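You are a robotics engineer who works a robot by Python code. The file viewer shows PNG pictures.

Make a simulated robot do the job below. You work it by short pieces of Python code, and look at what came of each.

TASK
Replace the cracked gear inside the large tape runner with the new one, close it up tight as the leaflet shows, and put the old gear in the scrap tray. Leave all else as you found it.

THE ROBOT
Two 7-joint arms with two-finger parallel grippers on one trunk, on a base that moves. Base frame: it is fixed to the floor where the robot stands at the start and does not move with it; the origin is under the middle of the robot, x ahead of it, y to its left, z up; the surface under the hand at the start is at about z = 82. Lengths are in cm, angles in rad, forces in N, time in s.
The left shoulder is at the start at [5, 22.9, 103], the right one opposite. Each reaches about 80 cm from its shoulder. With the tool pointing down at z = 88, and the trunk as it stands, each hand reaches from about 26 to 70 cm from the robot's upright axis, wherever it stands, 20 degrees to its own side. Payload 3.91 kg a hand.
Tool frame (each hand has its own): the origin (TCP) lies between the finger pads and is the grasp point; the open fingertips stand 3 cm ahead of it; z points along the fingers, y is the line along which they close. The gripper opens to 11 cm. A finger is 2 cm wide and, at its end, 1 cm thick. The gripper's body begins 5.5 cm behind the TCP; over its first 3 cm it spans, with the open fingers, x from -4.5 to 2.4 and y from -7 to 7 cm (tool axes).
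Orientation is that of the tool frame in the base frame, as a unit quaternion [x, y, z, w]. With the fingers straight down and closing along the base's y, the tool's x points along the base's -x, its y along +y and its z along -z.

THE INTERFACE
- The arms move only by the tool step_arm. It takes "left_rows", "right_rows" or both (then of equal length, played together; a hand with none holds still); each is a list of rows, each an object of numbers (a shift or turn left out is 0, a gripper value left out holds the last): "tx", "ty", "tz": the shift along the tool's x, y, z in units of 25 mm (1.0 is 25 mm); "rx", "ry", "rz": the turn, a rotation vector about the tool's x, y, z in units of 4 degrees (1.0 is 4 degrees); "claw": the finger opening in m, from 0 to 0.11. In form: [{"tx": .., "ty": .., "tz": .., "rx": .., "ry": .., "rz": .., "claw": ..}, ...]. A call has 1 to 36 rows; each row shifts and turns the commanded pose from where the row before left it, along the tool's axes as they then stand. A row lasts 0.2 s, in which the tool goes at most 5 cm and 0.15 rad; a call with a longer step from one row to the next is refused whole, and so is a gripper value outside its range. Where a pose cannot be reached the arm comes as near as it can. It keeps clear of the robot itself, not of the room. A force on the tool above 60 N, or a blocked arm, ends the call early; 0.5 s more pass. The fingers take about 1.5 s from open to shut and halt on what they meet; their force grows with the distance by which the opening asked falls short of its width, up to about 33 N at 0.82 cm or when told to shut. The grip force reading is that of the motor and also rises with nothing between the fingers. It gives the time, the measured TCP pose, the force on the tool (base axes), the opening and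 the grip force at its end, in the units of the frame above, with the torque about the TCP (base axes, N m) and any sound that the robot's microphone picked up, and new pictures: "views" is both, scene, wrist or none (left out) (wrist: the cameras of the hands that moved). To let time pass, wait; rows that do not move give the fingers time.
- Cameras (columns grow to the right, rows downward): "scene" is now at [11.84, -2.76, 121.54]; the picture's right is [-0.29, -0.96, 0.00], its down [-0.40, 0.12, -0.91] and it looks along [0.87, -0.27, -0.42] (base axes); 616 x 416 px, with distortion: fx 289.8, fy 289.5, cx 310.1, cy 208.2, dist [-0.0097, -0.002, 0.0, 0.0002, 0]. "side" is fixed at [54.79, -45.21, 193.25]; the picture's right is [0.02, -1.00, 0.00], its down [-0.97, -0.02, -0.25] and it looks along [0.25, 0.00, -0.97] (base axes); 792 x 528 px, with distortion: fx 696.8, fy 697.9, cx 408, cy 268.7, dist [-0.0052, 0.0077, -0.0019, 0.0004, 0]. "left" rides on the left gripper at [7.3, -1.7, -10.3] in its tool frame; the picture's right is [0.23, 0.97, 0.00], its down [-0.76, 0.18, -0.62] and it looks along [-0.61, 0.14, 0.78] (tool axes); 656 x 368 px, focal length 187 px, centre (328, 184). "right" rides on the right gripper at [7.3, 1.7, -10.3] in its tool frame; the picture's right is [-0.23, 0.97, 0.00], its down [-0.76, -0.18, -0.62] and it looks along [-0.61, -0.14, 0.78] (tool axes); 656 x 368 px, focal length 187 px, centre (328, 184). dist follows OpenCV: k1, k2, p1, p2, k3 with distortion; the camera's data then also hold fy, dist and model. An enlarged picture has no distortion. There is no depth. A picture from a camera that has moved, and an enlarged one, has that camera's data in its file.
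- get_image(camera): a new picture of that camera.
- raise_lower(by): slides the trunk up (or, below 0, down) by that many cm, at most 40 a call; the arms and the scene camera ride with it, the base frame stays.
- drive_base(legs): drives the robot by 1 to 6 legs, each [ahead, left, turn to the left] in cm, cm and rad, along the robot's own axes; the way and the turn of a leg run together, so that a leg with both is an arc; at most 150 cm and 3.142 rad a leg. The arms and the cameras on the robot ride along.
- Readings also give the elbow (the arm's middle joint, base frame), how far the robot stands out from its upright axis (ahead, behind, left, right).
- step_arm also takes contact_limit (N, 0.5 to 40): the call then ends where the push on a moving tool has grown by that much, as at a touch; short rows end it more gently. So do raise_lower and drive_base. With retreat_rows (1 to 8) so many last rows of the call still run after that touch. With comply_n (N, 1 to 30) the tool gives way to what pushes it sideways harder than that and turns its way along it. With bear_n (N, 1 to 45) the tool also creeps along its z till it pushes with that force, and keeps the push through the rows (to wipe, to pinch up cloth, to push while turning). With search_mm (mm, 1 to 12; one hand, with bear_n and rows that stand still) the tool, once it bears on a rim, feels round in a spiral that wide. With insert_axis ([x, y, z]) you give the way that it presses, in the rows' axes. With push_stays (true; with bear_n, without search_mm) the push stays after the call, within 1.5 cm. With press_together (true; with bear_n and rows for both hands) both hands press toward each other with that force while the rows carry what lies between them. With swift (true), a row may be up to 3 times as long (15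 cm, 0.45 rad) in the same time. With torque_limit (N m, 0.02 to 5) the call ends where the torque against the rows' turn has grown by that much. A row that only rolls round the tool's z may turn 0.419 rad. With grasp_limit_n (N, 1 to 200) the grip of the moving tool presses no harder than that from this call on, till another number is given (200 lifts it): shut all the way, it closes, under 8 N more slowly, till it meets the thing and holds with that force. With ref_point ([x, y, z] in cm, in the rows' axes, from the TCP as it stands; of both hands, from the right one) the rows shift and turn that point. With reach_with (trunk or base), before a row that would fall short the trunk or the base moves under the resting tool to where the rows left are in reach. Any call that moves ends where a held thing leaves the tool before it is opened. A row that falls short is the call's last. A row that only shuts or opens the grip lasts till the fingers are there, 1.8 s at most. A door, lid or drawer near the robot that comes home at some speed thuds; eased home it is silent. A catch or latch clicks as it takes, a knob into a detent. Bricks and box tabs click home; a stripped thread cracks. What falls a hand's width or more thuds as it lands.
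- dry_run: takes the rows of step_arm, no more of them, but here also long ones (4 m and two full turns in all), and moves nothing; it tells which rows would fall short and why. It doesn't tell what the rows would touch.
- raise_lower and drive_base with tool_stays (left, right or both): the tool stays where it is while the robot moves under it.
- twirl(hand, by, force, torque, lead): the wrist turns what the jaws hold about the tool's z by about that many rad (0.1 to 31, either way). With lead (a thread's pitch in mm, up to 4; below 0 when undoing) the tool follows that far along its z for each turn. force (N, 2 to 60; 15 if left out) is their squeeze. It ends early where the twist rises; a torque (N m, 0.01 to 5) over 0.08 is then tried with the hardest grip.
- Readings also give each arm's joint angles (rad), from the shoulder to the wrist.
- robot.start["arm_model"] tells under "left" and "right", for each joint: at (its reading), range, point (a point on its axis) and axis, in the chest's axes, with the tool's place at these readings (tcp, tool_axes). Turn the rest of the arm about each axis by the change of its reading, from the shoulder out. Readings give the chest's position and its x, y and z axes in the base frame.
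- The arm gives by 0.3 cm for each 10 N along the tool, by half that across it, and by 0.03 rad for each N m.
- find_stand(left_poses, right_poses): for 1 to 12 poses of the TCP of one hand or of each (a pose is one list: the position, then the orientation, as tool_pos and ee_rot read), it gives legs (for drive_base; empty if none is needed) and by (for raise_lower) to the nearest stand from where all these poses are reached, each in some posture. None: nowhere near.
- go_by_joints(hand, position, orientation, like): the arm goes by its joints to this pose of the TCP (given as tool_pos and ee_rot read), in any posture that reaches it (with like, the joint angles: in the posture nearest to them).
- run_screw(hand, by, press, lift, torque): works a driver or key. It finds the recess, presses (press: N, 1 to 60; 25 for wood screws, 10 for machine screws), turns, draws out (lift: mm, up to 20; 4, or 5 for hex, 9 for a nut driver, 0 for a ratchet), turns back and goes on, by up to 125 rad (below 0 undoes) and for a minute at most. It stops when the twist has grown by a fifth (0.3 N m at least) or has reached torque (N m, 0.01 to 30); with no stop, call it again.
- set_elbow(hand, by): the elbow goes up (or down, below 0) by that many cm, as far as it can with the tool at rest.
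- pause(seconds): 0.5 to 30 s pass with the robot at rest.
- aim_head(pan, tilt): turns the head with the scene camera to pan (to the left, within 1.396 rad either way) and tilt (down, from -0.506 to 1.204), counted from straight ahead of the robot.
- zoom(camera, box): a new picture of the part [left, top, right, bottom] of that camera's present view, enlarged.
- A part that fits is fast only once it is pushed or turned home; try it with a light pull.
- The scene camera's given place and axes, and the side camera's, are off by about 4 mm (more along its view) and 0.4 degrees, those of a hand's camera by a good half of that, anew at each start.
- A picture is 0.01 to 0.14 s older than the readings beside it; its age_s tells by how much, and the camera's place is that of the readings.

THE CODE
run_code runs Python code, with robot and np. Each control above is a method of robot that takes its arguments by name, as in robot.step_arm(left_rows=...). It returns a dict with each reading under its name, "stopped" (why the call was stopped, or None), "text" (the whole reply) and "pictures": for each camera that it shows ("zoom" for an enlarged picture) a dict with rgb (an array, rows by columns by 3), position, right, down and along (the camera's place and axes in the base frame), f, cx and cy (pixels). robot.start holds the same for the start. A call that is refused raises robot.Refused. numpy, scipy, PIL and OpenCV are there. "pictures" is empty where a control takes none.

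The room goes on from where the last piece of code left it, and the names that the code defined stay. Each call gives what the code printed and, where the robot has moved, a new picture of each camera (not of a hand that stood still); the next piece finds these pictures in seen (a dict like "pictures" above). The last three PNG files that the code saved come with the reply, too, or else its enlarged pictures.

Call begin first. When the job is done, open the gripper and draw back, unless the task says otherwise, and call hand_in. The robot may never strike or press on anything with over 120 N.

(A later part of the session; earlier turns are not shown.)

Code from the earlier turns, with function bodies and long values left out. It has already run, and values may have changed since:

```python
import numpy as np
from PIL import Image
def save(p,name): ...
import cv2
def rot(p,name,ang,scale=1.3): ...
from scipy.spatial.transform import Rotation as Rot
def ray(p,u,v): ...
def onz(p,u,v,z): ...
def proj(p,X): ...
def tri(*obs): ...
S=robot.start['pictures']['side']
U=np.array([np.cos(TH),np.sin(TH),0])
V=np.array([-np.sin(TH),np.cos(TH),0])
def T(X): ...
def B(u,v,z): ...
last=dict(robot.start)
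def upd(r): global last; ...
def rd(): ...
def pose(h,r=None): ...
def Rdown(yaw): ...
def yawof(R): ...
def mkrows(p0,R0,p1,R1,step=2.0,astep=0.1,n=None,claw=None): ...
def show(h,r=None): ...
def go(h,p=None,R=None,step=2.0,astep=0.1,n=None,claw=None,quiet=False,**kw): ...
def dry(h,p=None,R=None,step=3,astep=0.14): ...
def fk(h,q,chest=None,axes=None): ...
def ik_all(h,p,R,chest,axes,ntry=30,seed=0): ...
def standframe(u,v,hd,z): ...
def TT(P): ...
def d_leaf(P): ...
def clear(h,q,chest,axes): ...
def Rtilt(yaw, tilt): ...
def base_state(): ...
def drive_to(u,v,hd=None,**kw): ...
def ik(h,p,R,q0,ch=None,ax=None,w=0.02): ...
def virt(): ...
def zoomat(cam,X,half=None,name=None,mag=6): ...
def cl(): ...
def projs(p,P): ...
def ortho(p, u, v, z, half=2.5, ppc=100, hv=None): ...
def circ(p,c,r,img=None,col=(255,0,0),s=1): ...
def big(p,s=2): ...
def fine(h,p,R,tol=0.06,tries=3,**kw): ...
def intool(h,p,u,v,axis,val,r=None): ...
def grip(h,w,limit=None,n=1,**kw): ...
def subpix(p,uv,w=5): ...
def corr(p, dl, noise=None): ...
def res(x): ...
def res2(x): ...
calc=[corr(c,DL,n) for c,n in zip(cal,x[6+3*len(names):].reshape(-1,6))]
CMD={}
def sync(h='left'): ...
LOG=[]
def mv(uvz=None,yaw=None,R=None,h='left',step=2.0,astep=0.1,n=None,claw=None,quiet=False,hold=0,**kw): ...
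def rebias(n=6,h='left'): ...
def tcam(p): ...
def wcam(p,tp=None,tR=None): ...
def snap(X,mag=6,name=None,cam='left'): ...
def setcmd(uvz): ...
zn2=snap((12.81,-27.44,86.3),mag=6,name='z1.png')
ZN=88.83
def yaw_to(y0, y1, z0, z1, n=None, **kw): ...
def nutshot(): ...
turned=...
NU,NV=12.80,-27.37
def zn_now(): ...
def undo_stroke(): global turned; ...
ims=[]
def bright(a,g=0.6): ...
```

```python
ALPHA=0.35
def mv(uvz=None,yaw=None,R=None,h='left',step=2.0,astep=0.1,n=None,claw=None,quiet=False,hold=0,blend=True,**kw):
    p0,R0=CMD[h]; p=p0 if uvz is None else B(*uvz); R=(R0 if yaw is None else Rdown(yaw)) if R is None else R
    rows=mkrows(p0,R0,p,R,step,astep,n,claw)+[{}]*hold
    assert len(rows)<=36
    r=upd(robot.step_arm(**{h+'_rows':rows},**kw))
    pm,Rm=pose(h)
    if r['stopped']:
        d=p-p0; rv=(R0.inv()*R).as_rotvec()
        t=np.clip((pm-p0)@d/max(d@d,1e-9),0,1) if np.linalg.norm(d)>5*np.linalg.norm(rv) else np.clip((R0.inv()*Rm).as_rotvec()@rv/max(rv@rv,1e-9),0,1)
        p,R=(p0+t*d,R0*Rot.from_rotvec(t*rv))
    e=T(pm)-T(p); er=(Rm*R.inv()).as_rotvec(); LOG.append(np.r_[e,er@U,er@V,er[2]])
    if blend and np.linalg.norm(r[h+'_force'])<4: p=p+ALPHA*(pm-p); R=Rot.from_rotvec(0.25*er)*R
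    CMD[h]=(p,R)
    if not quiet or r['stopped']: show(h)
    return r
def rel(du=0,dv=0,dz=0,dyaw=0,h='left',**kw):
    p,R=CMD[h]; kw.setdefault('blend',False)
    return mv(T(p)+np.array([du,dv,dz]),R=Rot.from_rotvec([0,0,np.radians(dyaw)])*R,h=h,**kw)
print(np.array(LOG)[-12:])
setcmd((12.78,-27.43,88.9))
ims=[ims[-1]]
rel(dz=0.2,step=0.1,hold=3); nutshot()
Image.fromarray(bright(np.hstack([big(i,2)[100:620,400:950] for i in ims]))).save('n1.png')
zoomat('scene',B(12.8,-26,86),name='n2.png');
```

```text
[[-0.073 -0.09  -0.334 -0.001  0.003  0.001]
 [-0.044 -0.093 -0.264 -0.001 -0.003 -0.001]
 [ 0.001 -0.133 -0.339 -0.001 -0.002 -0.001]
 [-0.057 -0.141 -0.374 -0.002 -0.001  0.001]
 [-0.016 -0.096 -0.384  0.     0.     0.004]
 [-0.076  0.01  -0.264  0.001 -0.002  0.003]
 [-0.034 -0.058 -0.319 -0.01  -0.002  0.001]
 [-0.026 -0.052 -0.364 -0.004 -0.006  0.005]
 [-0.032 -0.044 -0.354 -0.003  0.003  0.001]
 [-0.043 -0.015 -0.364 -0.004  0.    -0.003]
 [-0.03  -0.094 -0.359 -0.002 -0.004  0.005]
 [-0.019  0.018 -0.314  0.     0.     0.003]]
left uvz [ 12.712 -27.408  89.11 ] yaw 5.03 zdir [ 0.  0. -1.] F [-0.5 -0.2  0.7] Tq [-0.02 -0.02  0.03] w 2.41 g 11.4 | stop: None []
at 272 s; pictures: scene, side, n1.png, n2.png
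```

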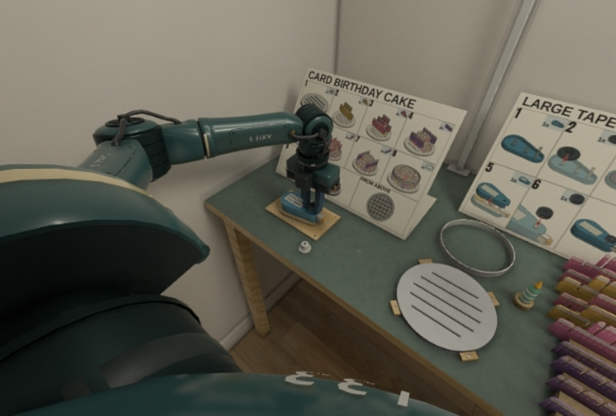

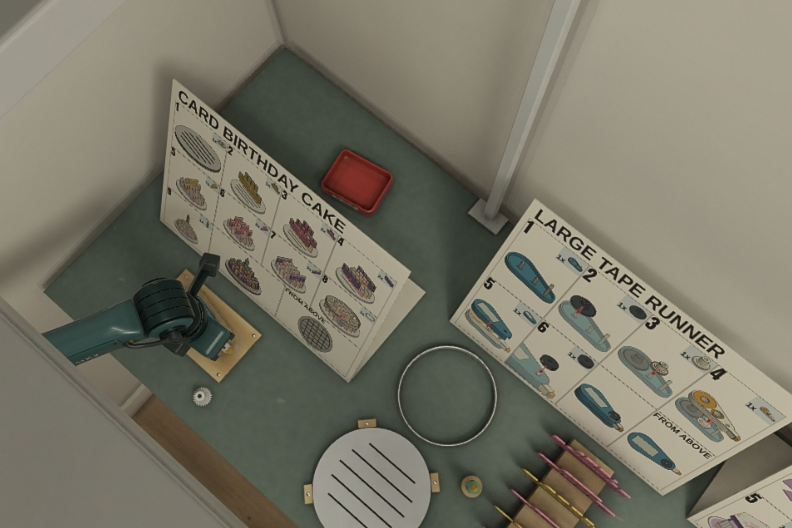

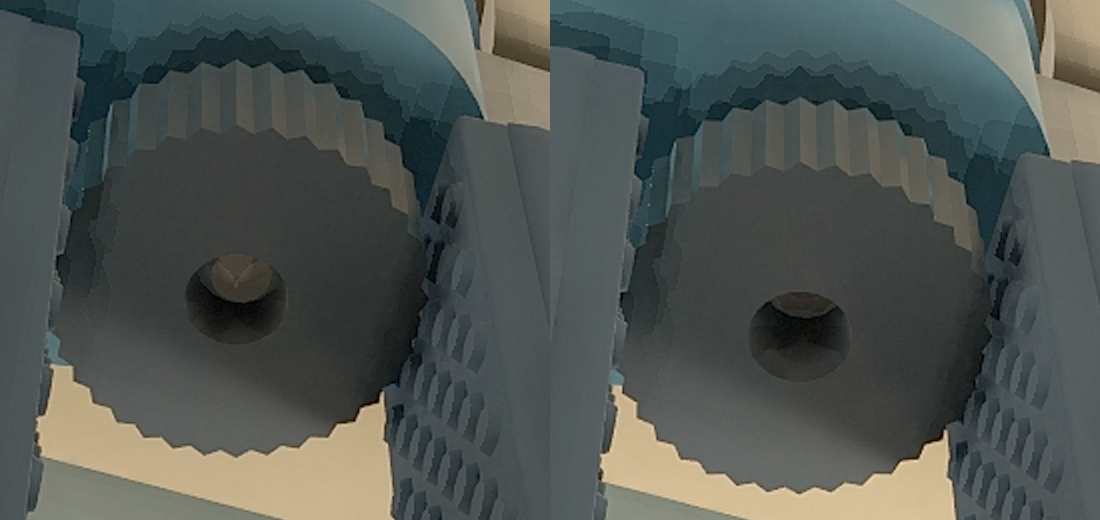

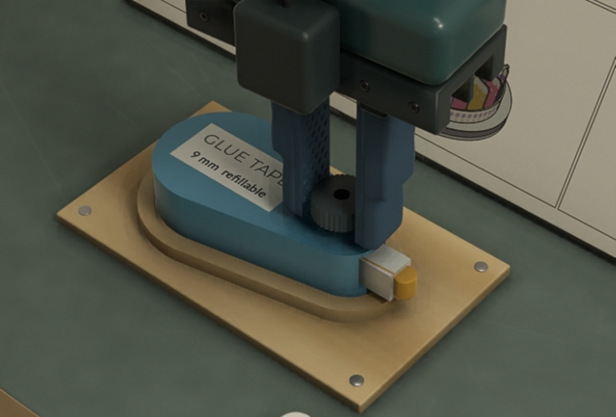

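```python
rel(dz=1.2,step=0.15,contact_limit=4,hold=1)
nutshot(); save(ims[-1],'n1.png')
mv((12.8,-27.4,93),quiet=True)
mv((4.2,-18.5,93),-90,astep=0.14)
mv((4.2,-18.5,86.2),-90,contact_limit=5)
mv((4.2,-18.5,84.6),-90,step=0.08,contact_limit=2.5)
print(cl())
zoomat('scene',B(6,-22,83),name='n2.png');
```

```text
left uvz [ 12.744 -27.433  90.2  ] yaw 5.03 zdir [ 0.  0. -1.] F [ 0.7  0.6 -0.4] Tq [-0.02 -0.03 -0.02] w 2.41 g 11.6 | stop: None []
left uvz [  4.011 -18.524  92.77 ] yaw -90.07 zdir [-0.003 -0.001 -1.   ] F [-0.1  0.  -0.1] Tq [-0.01 -0.01  0.  ] w 2.41 g 11.4 | stop: None []
left uvz [  4.232 -18.654  86.22 ] yaw -89.92 zdir [-0.003 -0.005 -1.   ] F [-0.1  0.9  0.1] Tq [ 0.01 -0.    0.  ] w 2.41 g 11.4 | stop: None []
left uvz [  4.205 -18.509  85.05 ] yaw -89.92 zdir [-0.002 -0.004 -1.   ] F [-0.2 -0.3 -0.3] Tq [ 0.01 -0.02 -0.02] w 2.41 g 12.6 | stop: stopped in row 17 (left hand): the force on the tool changed by as much as was asked; the commanded pose now lies on the row's line, as far along as the tool got []
{'fore': 25.3, 'up': 56.3, 'wall': 10.6, 'elbow': array([-23.4, -12.2, 114.1])}
at 285 s; pictures: scene, left, side, n1.png, n2.png
```

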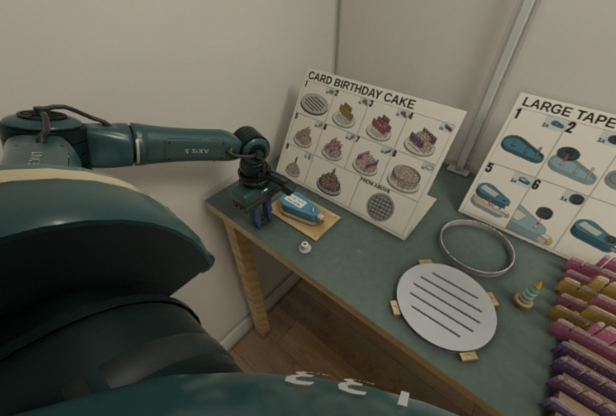

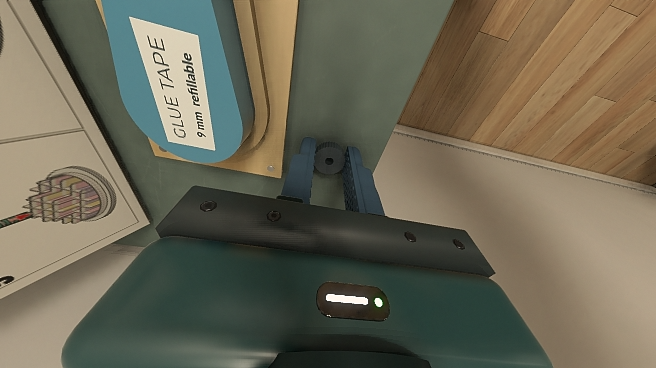

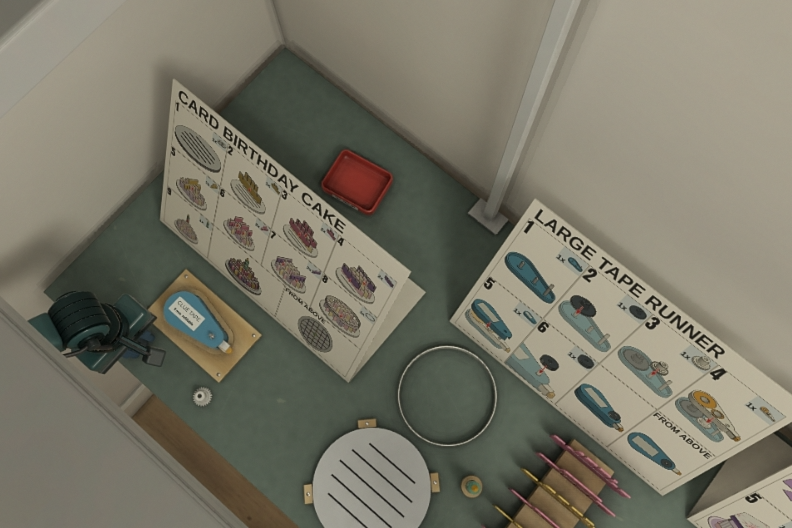

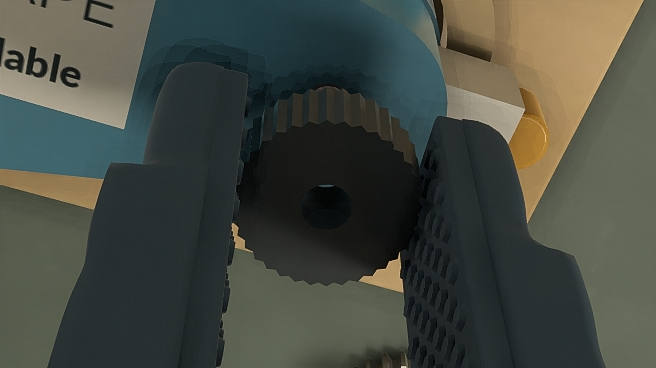

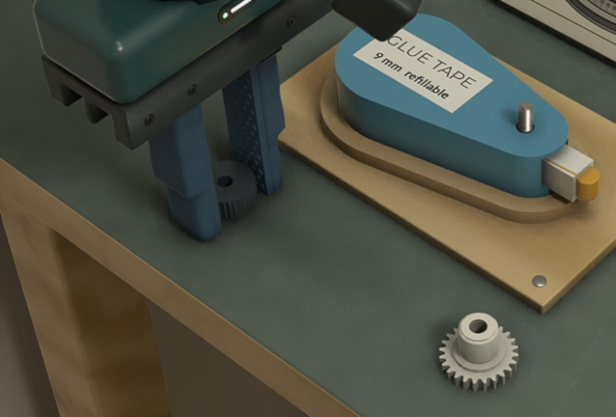

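```python
grip('left',0.033)
mv((4.2,-18.5,93),-90,step=1.5)
mv((12.8,-20.8,93),-90,claw=0.075,quiet=True)
grip('left',0.075)
mv((12.8,-20.8,92),-90)
zl0=snap((12.8,-23.5,85.5),mag=2.6,name='n1.png')
def grid(im,u,v,half,hv,ppc,stepc=1.0):
    im=im.copy()
    for a in np.arange(np.ceil((u-half)/stepc)*stepc,u+half,stepc):
        y=int(round((u+half-a)*ppc-.5)); cv2.line(im,(0,y),(12,y),(255,255,0),1); cv2.putText(im,'%g'%round(a,2),(14,y+4),0,0.4,(255,255,0),1)
        for b in np.arange(np.ceil((v-hv)/stepc)*stepc,v+hv,stepc):
            x=int(round((v+hv-b)*ppc-.5)); cv2.drawMarker(im,(x,y),(255,0,0),0,5,1)
    for b in np.arange(np.ceil((v-hv)/stepc)*stepc,v+hv,stepc):
        x=int(round((v+hv-b)*ppc-.5)); cv2.putText(im,'%g'%round(b,2),(x-14,12),0,0.4,(255,255,0),1)
    return im
def plan(p,u,v,z,half,hv,ppc=80,stepc=1.0): return grid(ortho(p,u,v,z,half,ppc,hv),u,v,half,hv,ppc,stepc)
Image.fromarray(np.vstack([plan(calc[7],12.8,-24,85.58,4,8),plan(wcam(zl0),12.8,-24,85.58,4,8)])).save('n2.png')
```

```text
left uvz [  4.205 -18.509  85.05 ] yaw -89.92 zdir [-0.002 -0.004 -1.   ] F [-0.3  0.1 -0.3] Tq [-0.01 -0.01  0.03] w 3.33 g 0.1 | stop: None []
left uvz [  4.17  -18.434  93.03 ] yaw -89.82 zdir [ 0.    -0.004 -1.   ] F [0.2 0.  0.7] Tq [0.02 0.01 0.03] w 3.33 g 0.0 | stop: None []
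left uvz [ 12.803 -20.991  92.9  ] yaw -89.82 zdir [-0.003 -0.005 -1.   ] F [ 0.6 -0.1  0.5] Tq [ 0.    0.03 -0.01] w 7.51 g 0.0 | stop: None []
left uvz [ 12.788 -20.797  91.82 ] yaw -89.82 zdir [-0.002 -0.004 -1.   ] F [0. 0. 0.] Tq [-0.02  0.01 -0.03] w 7.51 g 0.1 | stop: None []
at 290 s; pictures: scene, left, side, n1.png, n2.png
```

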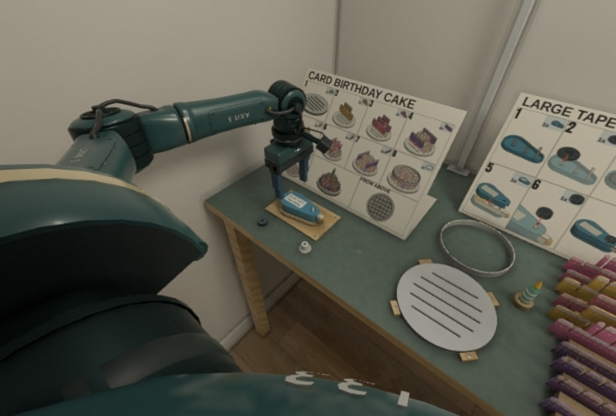

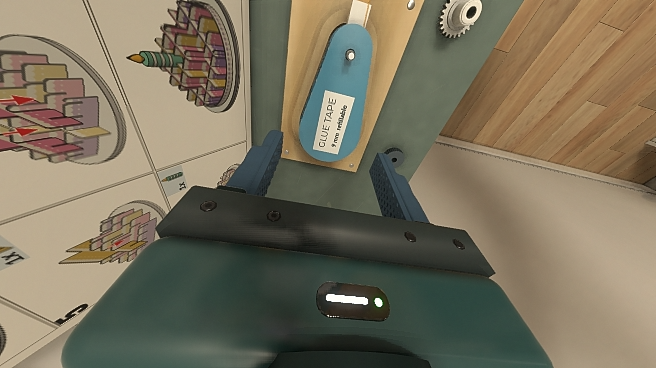

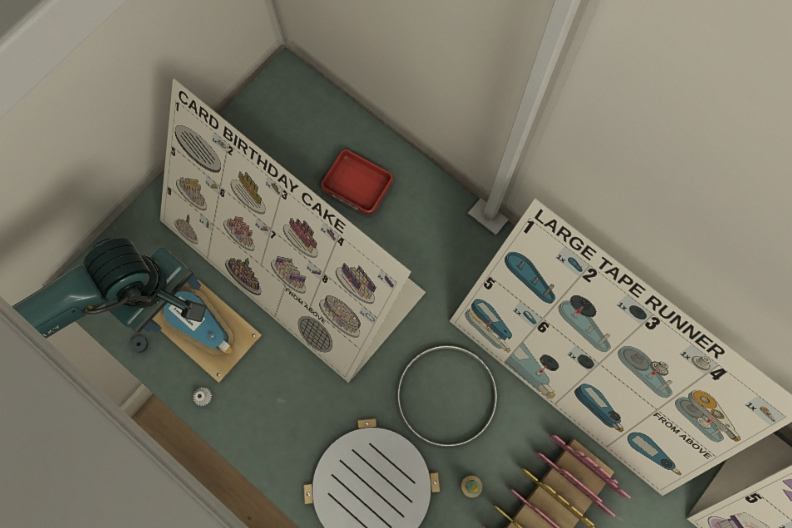

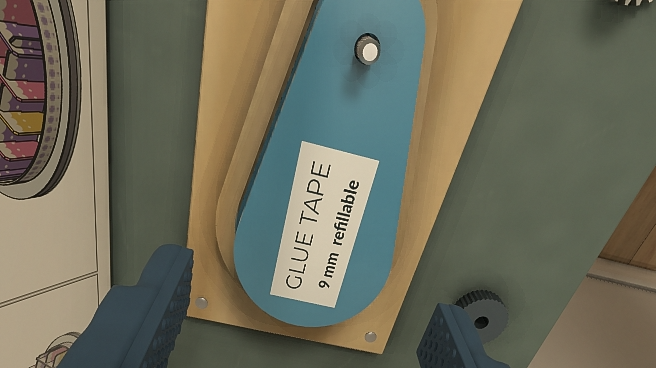

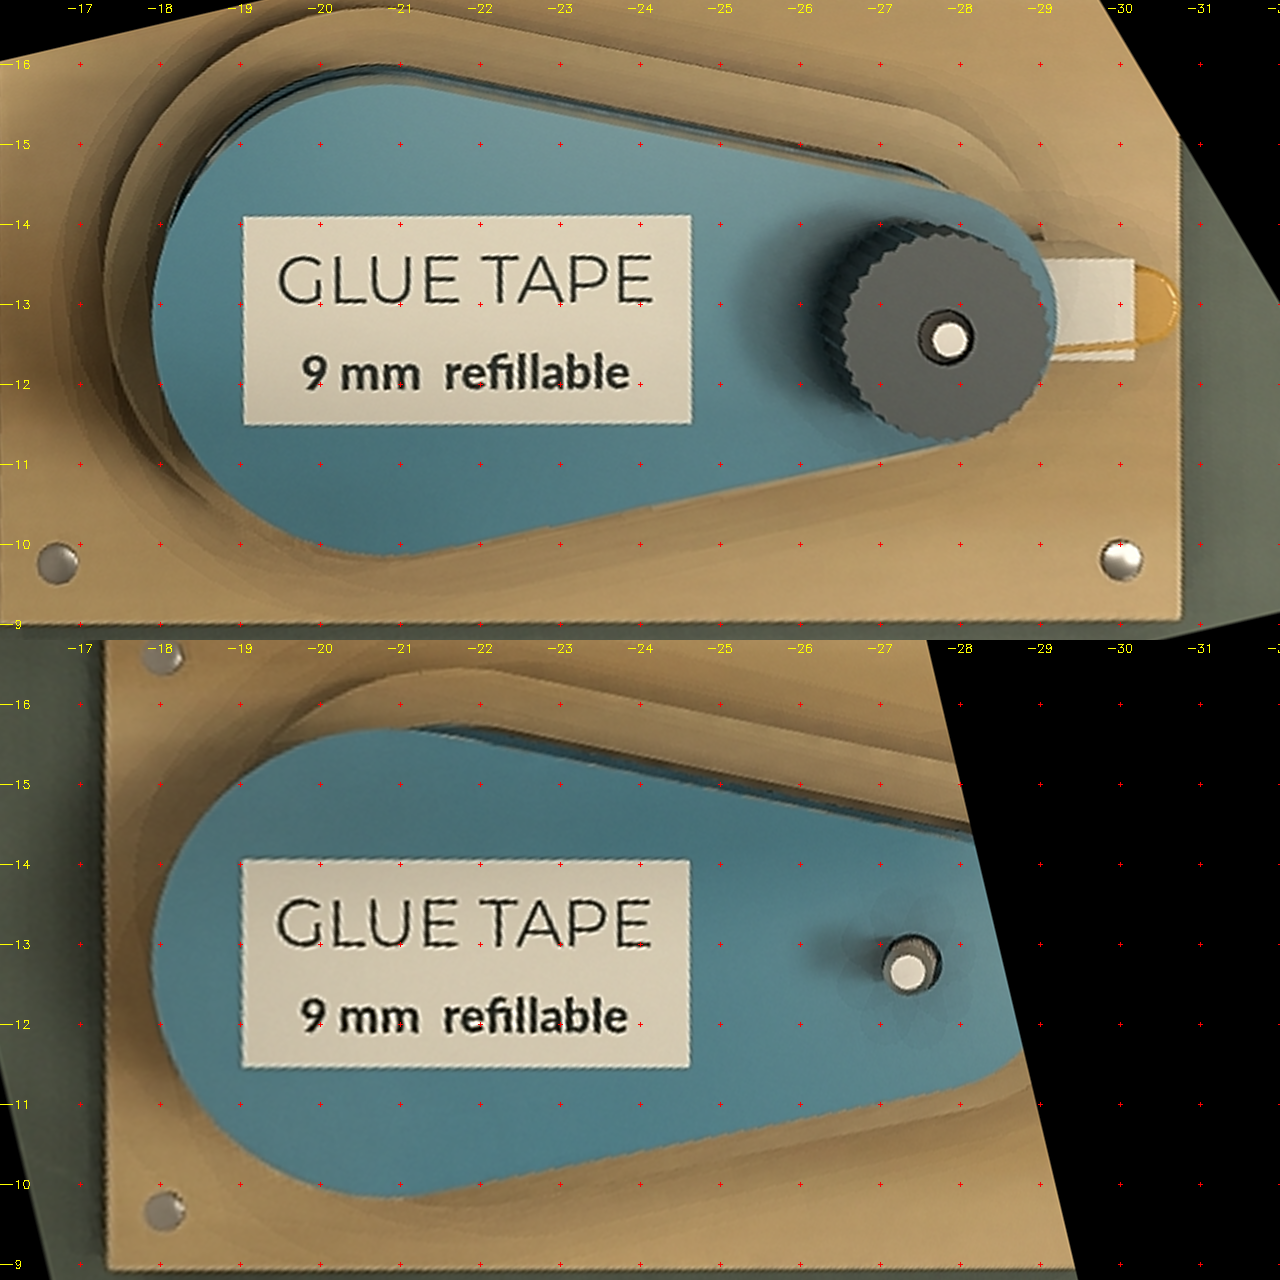

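```python
mv((12.78,-20.86,89),-90,step=1,contact_limit=4)
mv((12.78,-20.86,87.35),-90,step=0.4,contact_limit=3,hold=1)
grip('left',0.0,12,n=4)
LID0=(T(CMD['left'][0]),T(pose('left')[0]))
zl1=snap((12.8,-23.8,85.5),mag=2.2,name='n1.png'); zl1p=snap((12.8,-27.44,85.6),mag=6)
rel(dz=0.5,step=0.08,contact_limit=6,hold=2)
zl2p=snap((12.8,-27.44,86.1),mag=6)
Image.fromarray(np.hstack([zl1p['rgb'],zl2p['rgb']])).save('n2.png')
zoomat('scene',B(12.8,-24,85),name='n3.png');
```

```text
left uvz [ 12.695 -20.937  89.17 ] yaw -89.92 zdir [ 0.005  0.002 -1.   ] F [ 0.8 -0.2 -0.2] Tq [0.01 0.01 0.  ] w 7.51 g 0.1 | stop: None []
left uvz [ 12.766 -20.866  87.29 ] yaw -89.92 zdir [ 0.005  0.002 -1.   ] F [-0.  -1.1  0.8] Tq [-0.02 -0.01 -0.04] w 7.51 g 0.0 | stop: None []
left uvz [ 12.759 -20.872  87.34 ] yaw -89.92 zdir [ 0.005  0.002 -1.   ] F [ 0.1 -0.1 -0.5] Tq [ 0.    0.04 -0.01] w 5.87 g 10.3 | stop: None []
left uvz [ 12.796 -20.919  87.81 ] yaw -89.92 zdir [ 0.005  0.002 -1.   ] F [ 0.8 -0.7 -0.5] Tq [-0.03 -0.05  0.01] w 5.87 g 9.9 | stop: None []
at 298 s; pictures: scene, left, side, n1.png, n2.png, n3.png
```

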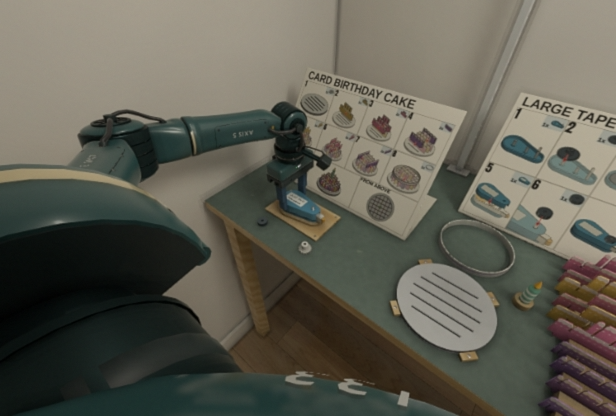

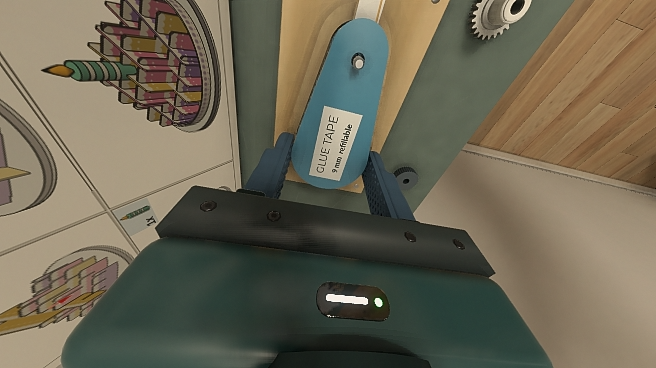

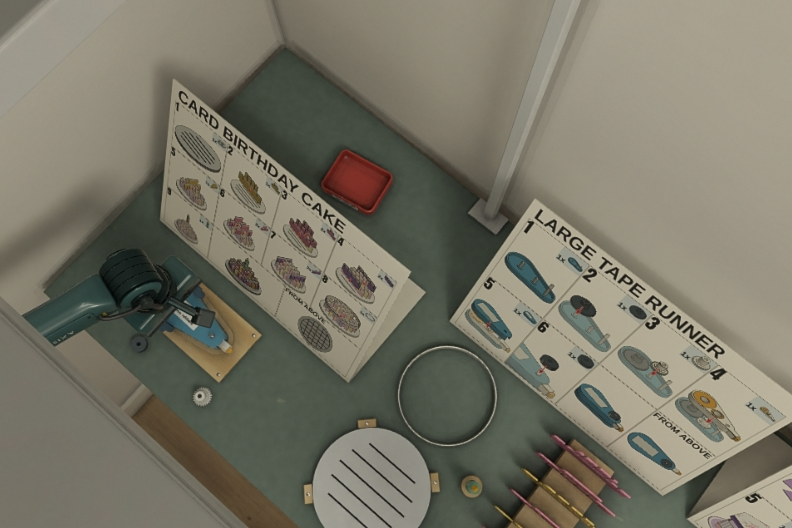

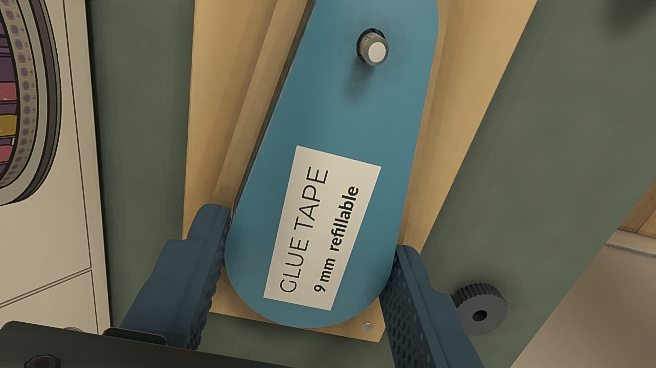

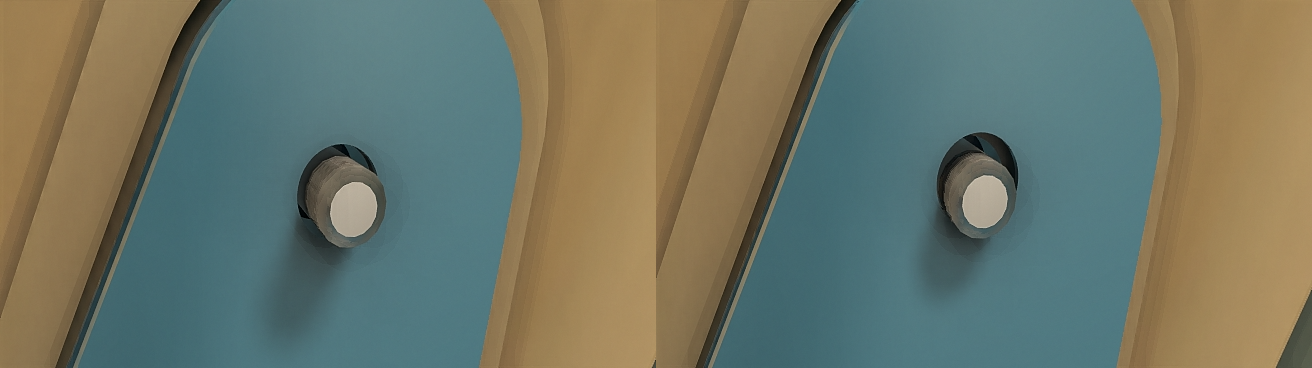

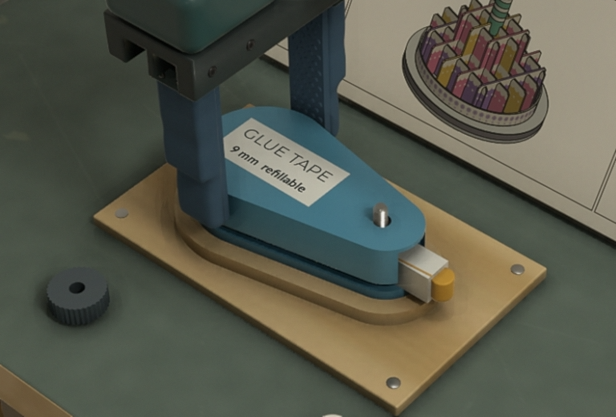

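```python
rel(dz=0.9,step=0.12,contact_limit=5,hold=1)
zl3p=snap((12.8,-27.44,87),mag=6); zl3=snap((12.8,-23.8,86.9),mag=2.2)
rel(dz=2.2,step=0.25,contact_limit=5,hold=1)
zl4p=snap((12.8,-27.44,89.2),mag=6); zl4=snap((12.8,-23.8,89),mag=2.2)
Image.fromarray(np.hstack([zl3p['rgb'],zl4p['rgb']])).save('n2.png')
zoomat('scene',B(12.8,-24,86),name='n3.png');
```

```text
left uvz [ 12.84  -20.909  88.72 ] yaw -89.92 zdir [ 0.005  0.002 -1.   ] F [ 0.7 -0.7  0.2] Tq [ 0.04 -0.   -0.03] w 5.87 g 9.5 | stop: None []
left uvz [ 12.934 -20.898  90.93 ] yaw -89.92 zdir [ 0.005  0.002 -1.   ] F [ 0.2 -0.5 -0.4] Tq [ 0.01 -0.   -0.01] w 5.87 g 10.2 | stop: None []
at 302 s; pictures: scene, left, side, n2.png, n3.png
```

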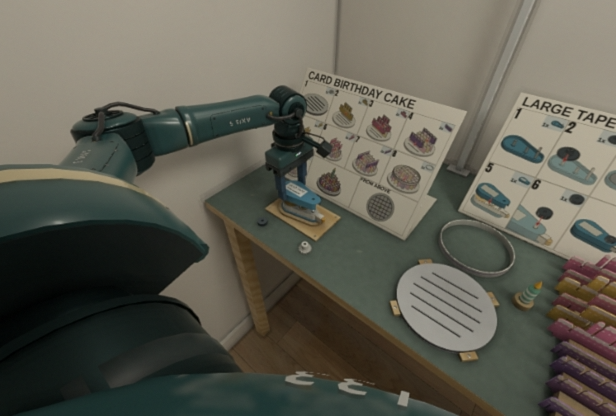

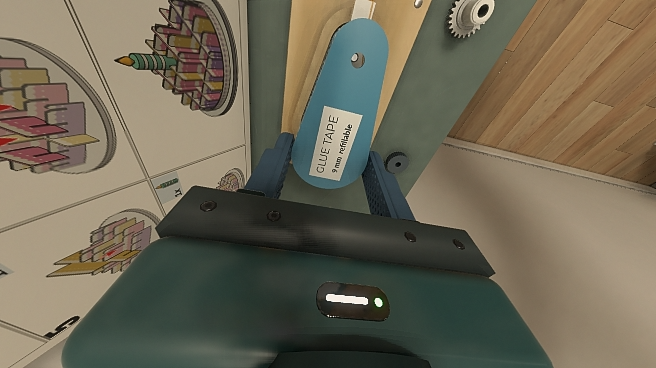

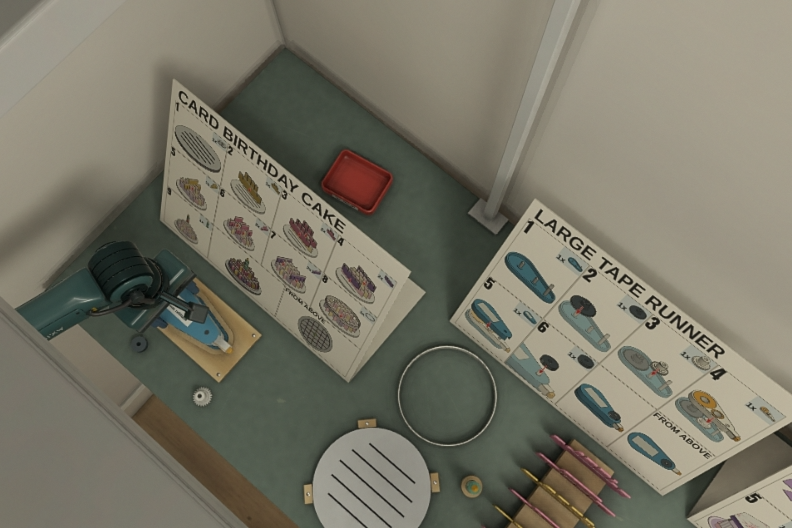

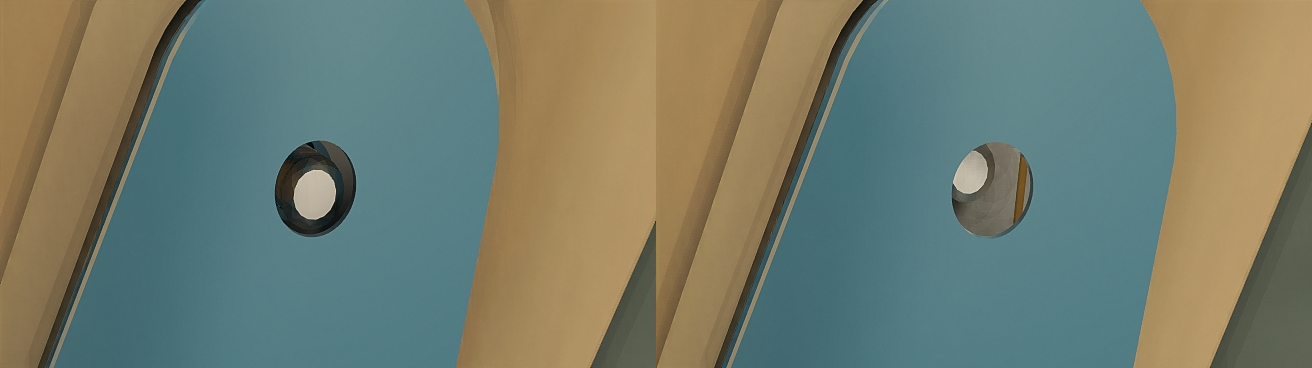

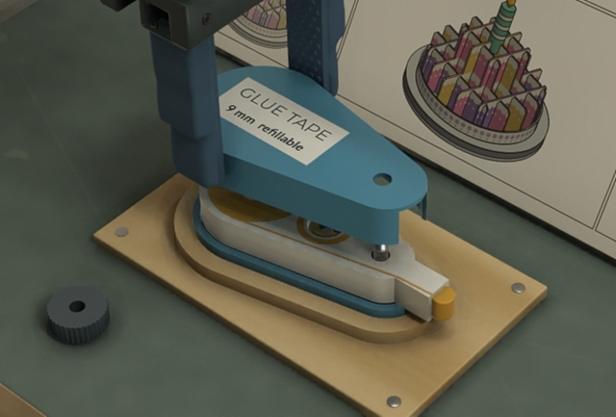

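```python
for uv in [(308,494),(367,423),(313,480),(330,440)]: print(T(onz(S,*uv,82.6)))
rel(dz=1.5,quiet=True)
mv((15,-38,92.5),-90,quiet=True)
mv((15,-38,86.8),-90,step=1.5,contact_limit=4)
mv((15,-38,85.0),-90,step=0.08,contact_limit=2.5)
LIDPARK=T(CMD['left'][0]); print(LIDPARK)
zlp0=snap((15,-41,83.8),mag=2.2,name='n1.png')
zoomat('scene',B(14,-40,83),name='n2.png');
```

```text
[  4.326 -54.314  82.6  ]
[ 18.055 -54.288  82.6  ]
[  6.332 -53.535  82.6  ]
[ 12.437 -51.59   82.6  ]
left uvz [ 14.996 -37.873  86.94 ] yaw -90.18 zdir [ 0.002 -0.001 -1.   ] F [-0.8  0.5 -0.9] Tq [-0.04  0.02 -0.03] w 5.87 g 9.7 | stop: None []
left uvz [ 15.069 -38.058  85.79 ] yaw -90.18 zdir [ 0.002 -0.001 -1.   ] F [ 0.3 -0.1  0.2] Tq [-0.   -0.01  0.04] w 5.87 g 10.0 | stop: stopped in row 18 (left hand): the force on the tool changed by as much as was asked; the commanded pose now lies on the row's line, as far along as the tool got []
[ 15.024 -38.008  85.789]
at 311 s; pictures: scene, left, side, n1.png, n2.png
```

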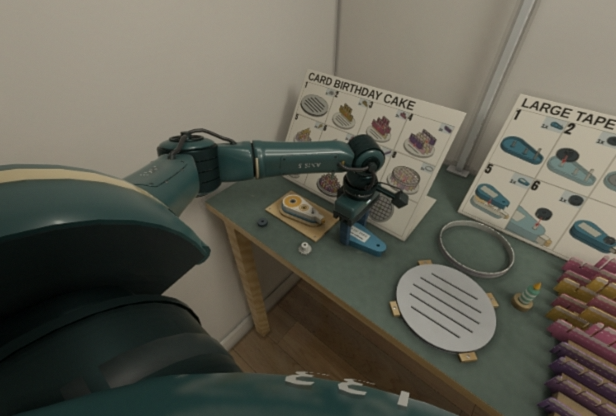

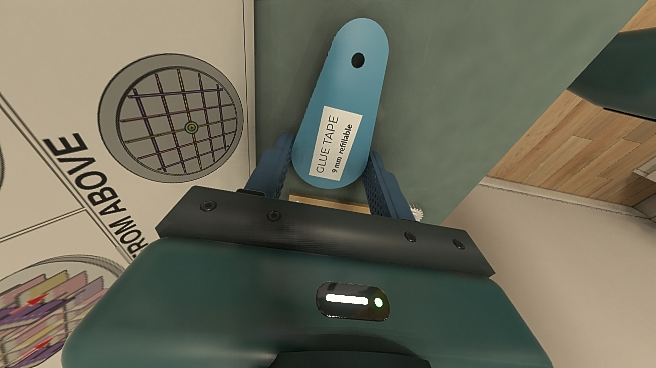

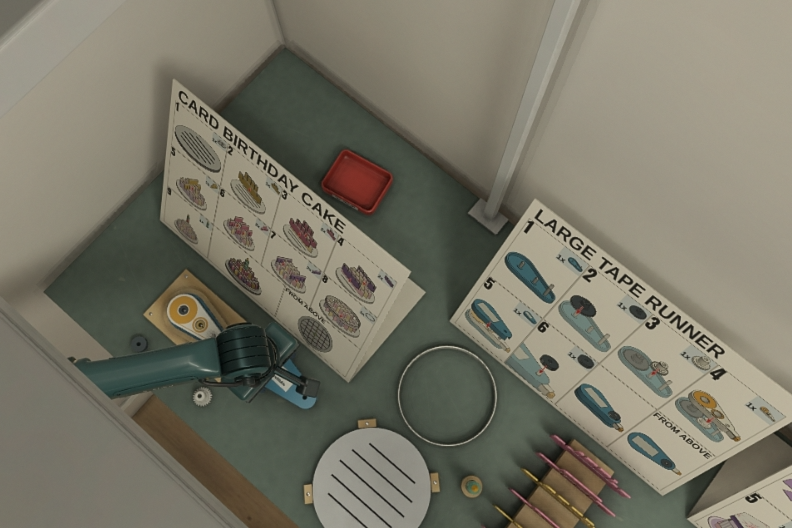

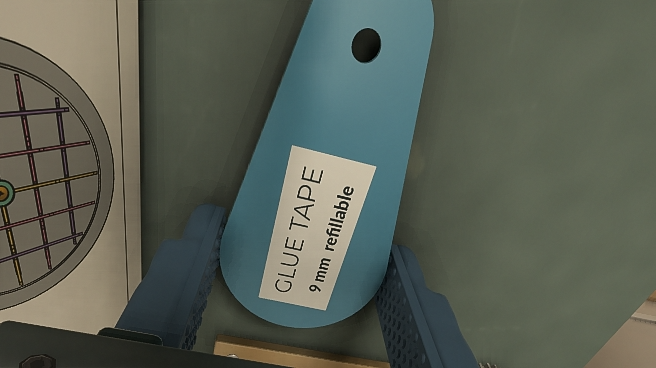

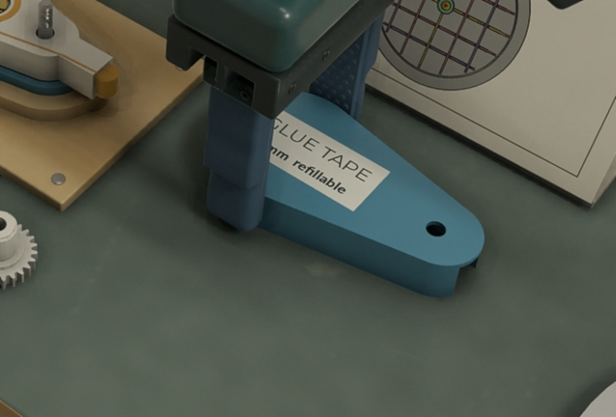

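```python
grip('left',0.069)
rel(dz=6.5,step=1,quiet=True)
mv((12.8,-20.84,92.5),-90,quiet=True)
mv((12.8,-20.84,91),-90,hold=1)
zc0=snap((12.8,-24,85),mag=2.4,name='n1.png')
zc0a=snap((12.8,-20.84,85),mag=6);zc0b=snap((12.8,-24.4,85),mag=6);zc0c=snap((12.8,-27.44,85),mag=6)
zsc=zoomat('scene',B(12.8,-24,85))
Image.fromarray(np.vstack([np.hstack([zc0a['rgb'],zc0b['rgb']]),np.hstack([zc0c['rgb'],cv2.resize(zsc['rgb'],(656,368))])])).save('n2.png')
Image.fromarray(plan(wcam(zc0),12.8,-24,85.1,4,8)).save('n3.png')
```

```text
left uvz [ 15.061 -38.064  85.79 ] yaw -90.18 zdir [ 0.002 -0.001 -1.   ] F [ 0.2 -0.6 -0.3] Tq [0.02 0.   0.03] w 6.88 g 0.0 | stop: None []
left uvz [ 12.788 -20.861  90.96 ] yaw -90.18 zdir [ 0.  0. -1.] F [ 1.  -0.2  0.1] Tq [ 0.04 -0.02 -0.01] w 6.88 g 0.1 | stop: None []
at 317 s; pictures: scene, left, side, n1.png, n2.png, n3.png
```

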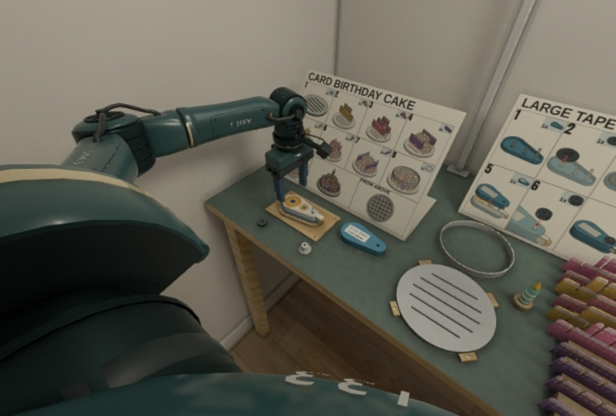

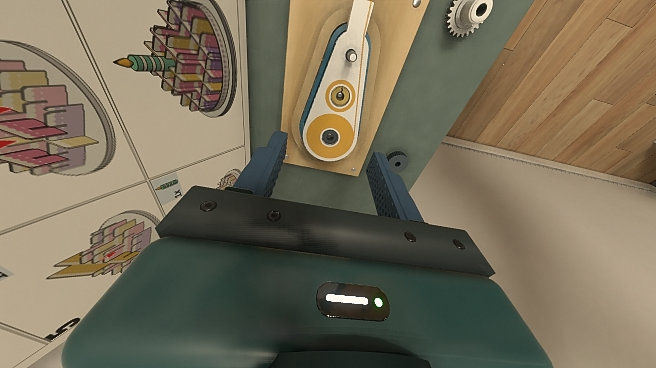

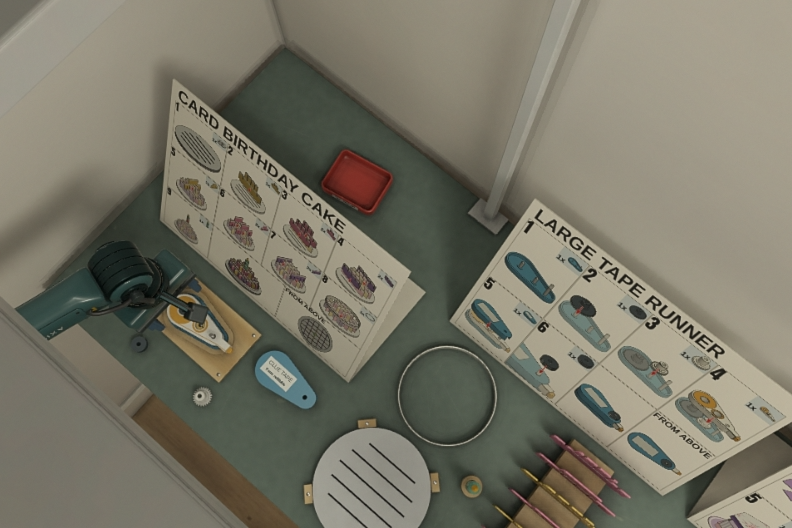

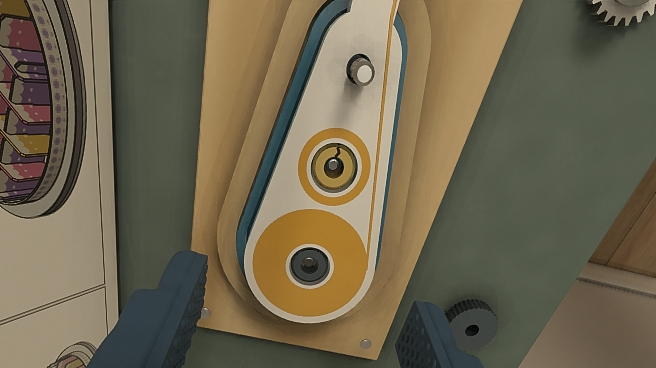

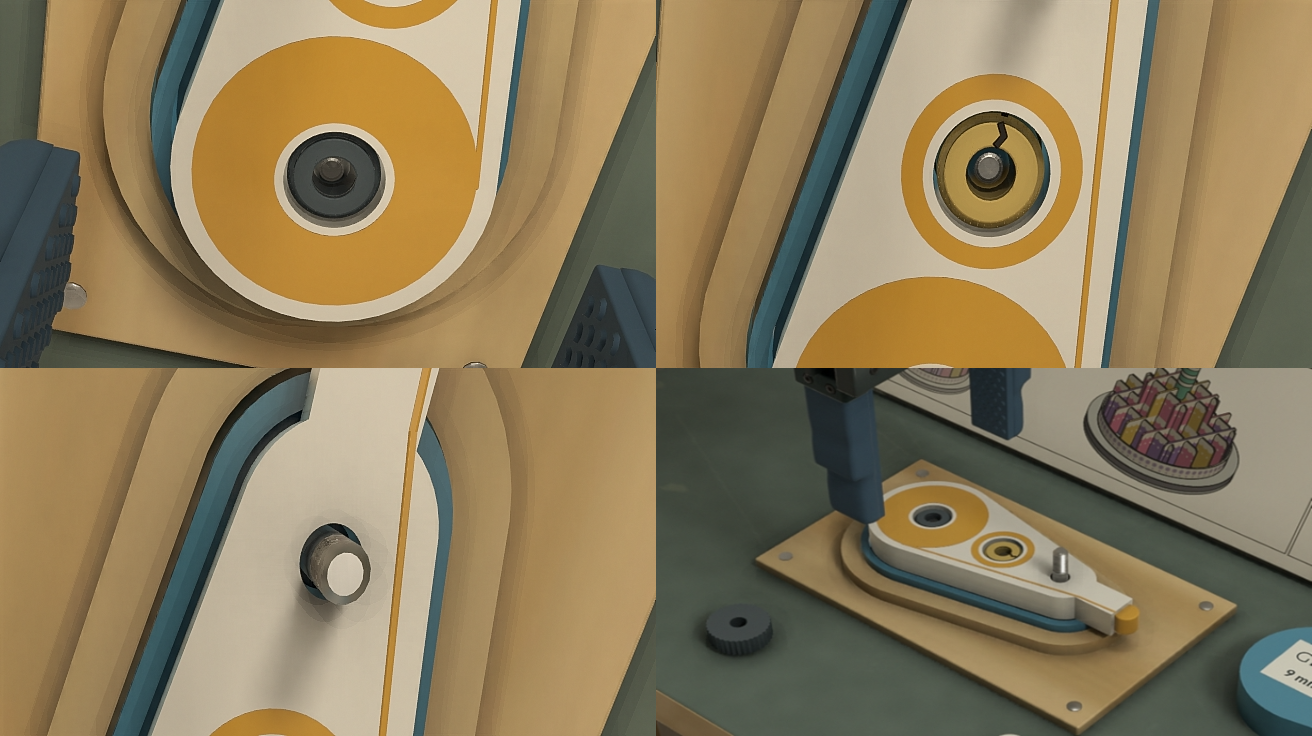

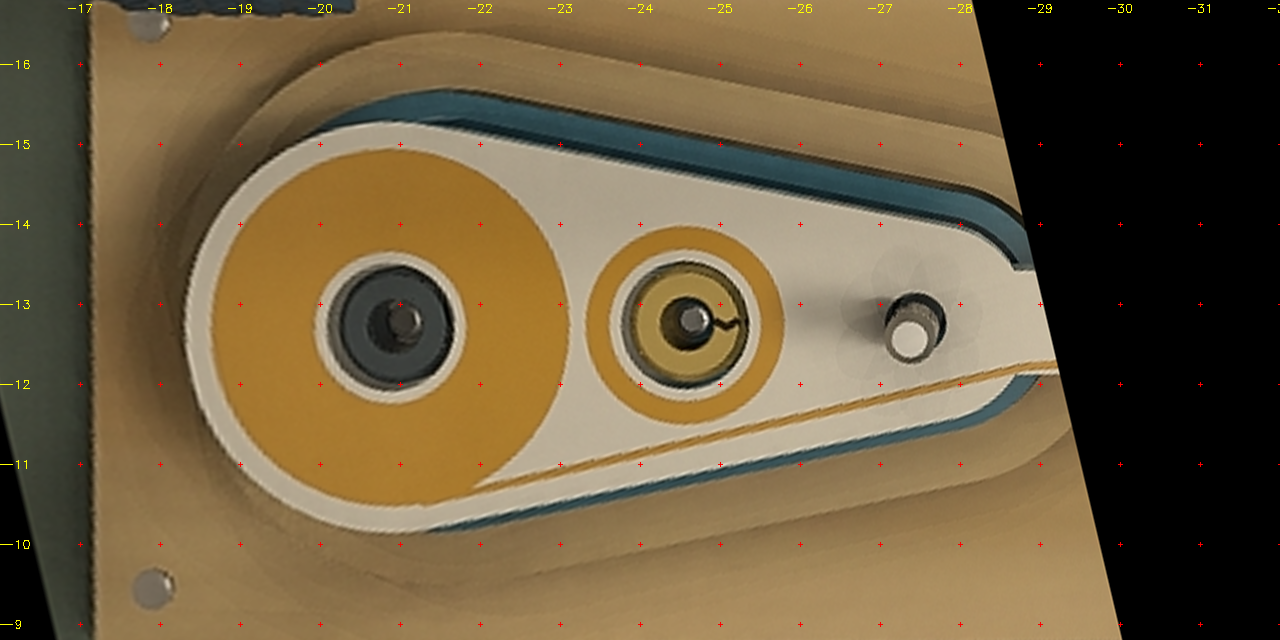

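```python
mv((12.74,-20.88,88.6),-90,step=1,contact_limit=4,claw=0.063)
mv((12.74,-20.88,87.05),-90,step=0.3,contact_limit=3,hold=1)
grip('left',0.0,12,n=4)
CAS0=(T(CMD['left'][0]),T(pose('left')[0]))
def three(z):
    return [snap((12.75,v,z),mag=6) for v in (-20.86,-24.57,-27.44)]
zc1=snap((12.8,-24,85),mag=2.2); zc1t=three(85.1)
rel(dz=0.5,step=0.08,contact_limit=6,hold=2)
zc2t=three(85.6)
def strip(zs): return np.hstack([z['rgb'][:,128:528] for z in zs])
Image.fromarray(np.vstack([strip(zc1t),strip(zc2t)])).save('n1.png')
zoomat('scene',B(12.8,-24,85),name='n3.png');
```

```text
left uvz [ 12.682 -20.793  88.54 ] yaw -89.82 zdir [ 0.  0. -1.] F [-0.6 -0.9 -0.1] Tq [ 0.02  0.   -0.01] w 6.27 g 0.1 | stop: None []
left uvz [ 12.786 -20.953  87.   ] yaw -90.07 zdir [-0.001 -0.002 -1.   ] F [ 0.9 -0.4 -0.2] Tq [-0.01  0.    0.  ] w 6.27 g 0.1 | stop: None []
left uvz [ 12.786 -20.953  86.97 ] yaw -90.07 zdir [-0.001 -0.002 -1.   ] F [-0.  -0.8  0.2] Tq [-0.01  0.02  0.01] w 5.05 g 10.1 | stop: None []
left uvz [ 12.739 -21.055  87.55 ] yaw -90.07 zdir [-0.001 -0.002 -1.   ] F [0.4 0.2 0.5] Tq [-0.01 -0.03  0.  ] w 5.05 g 10.0 | stop: None []
at 324 s; pictures: scene, left, side, n1.png, n3.png
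```

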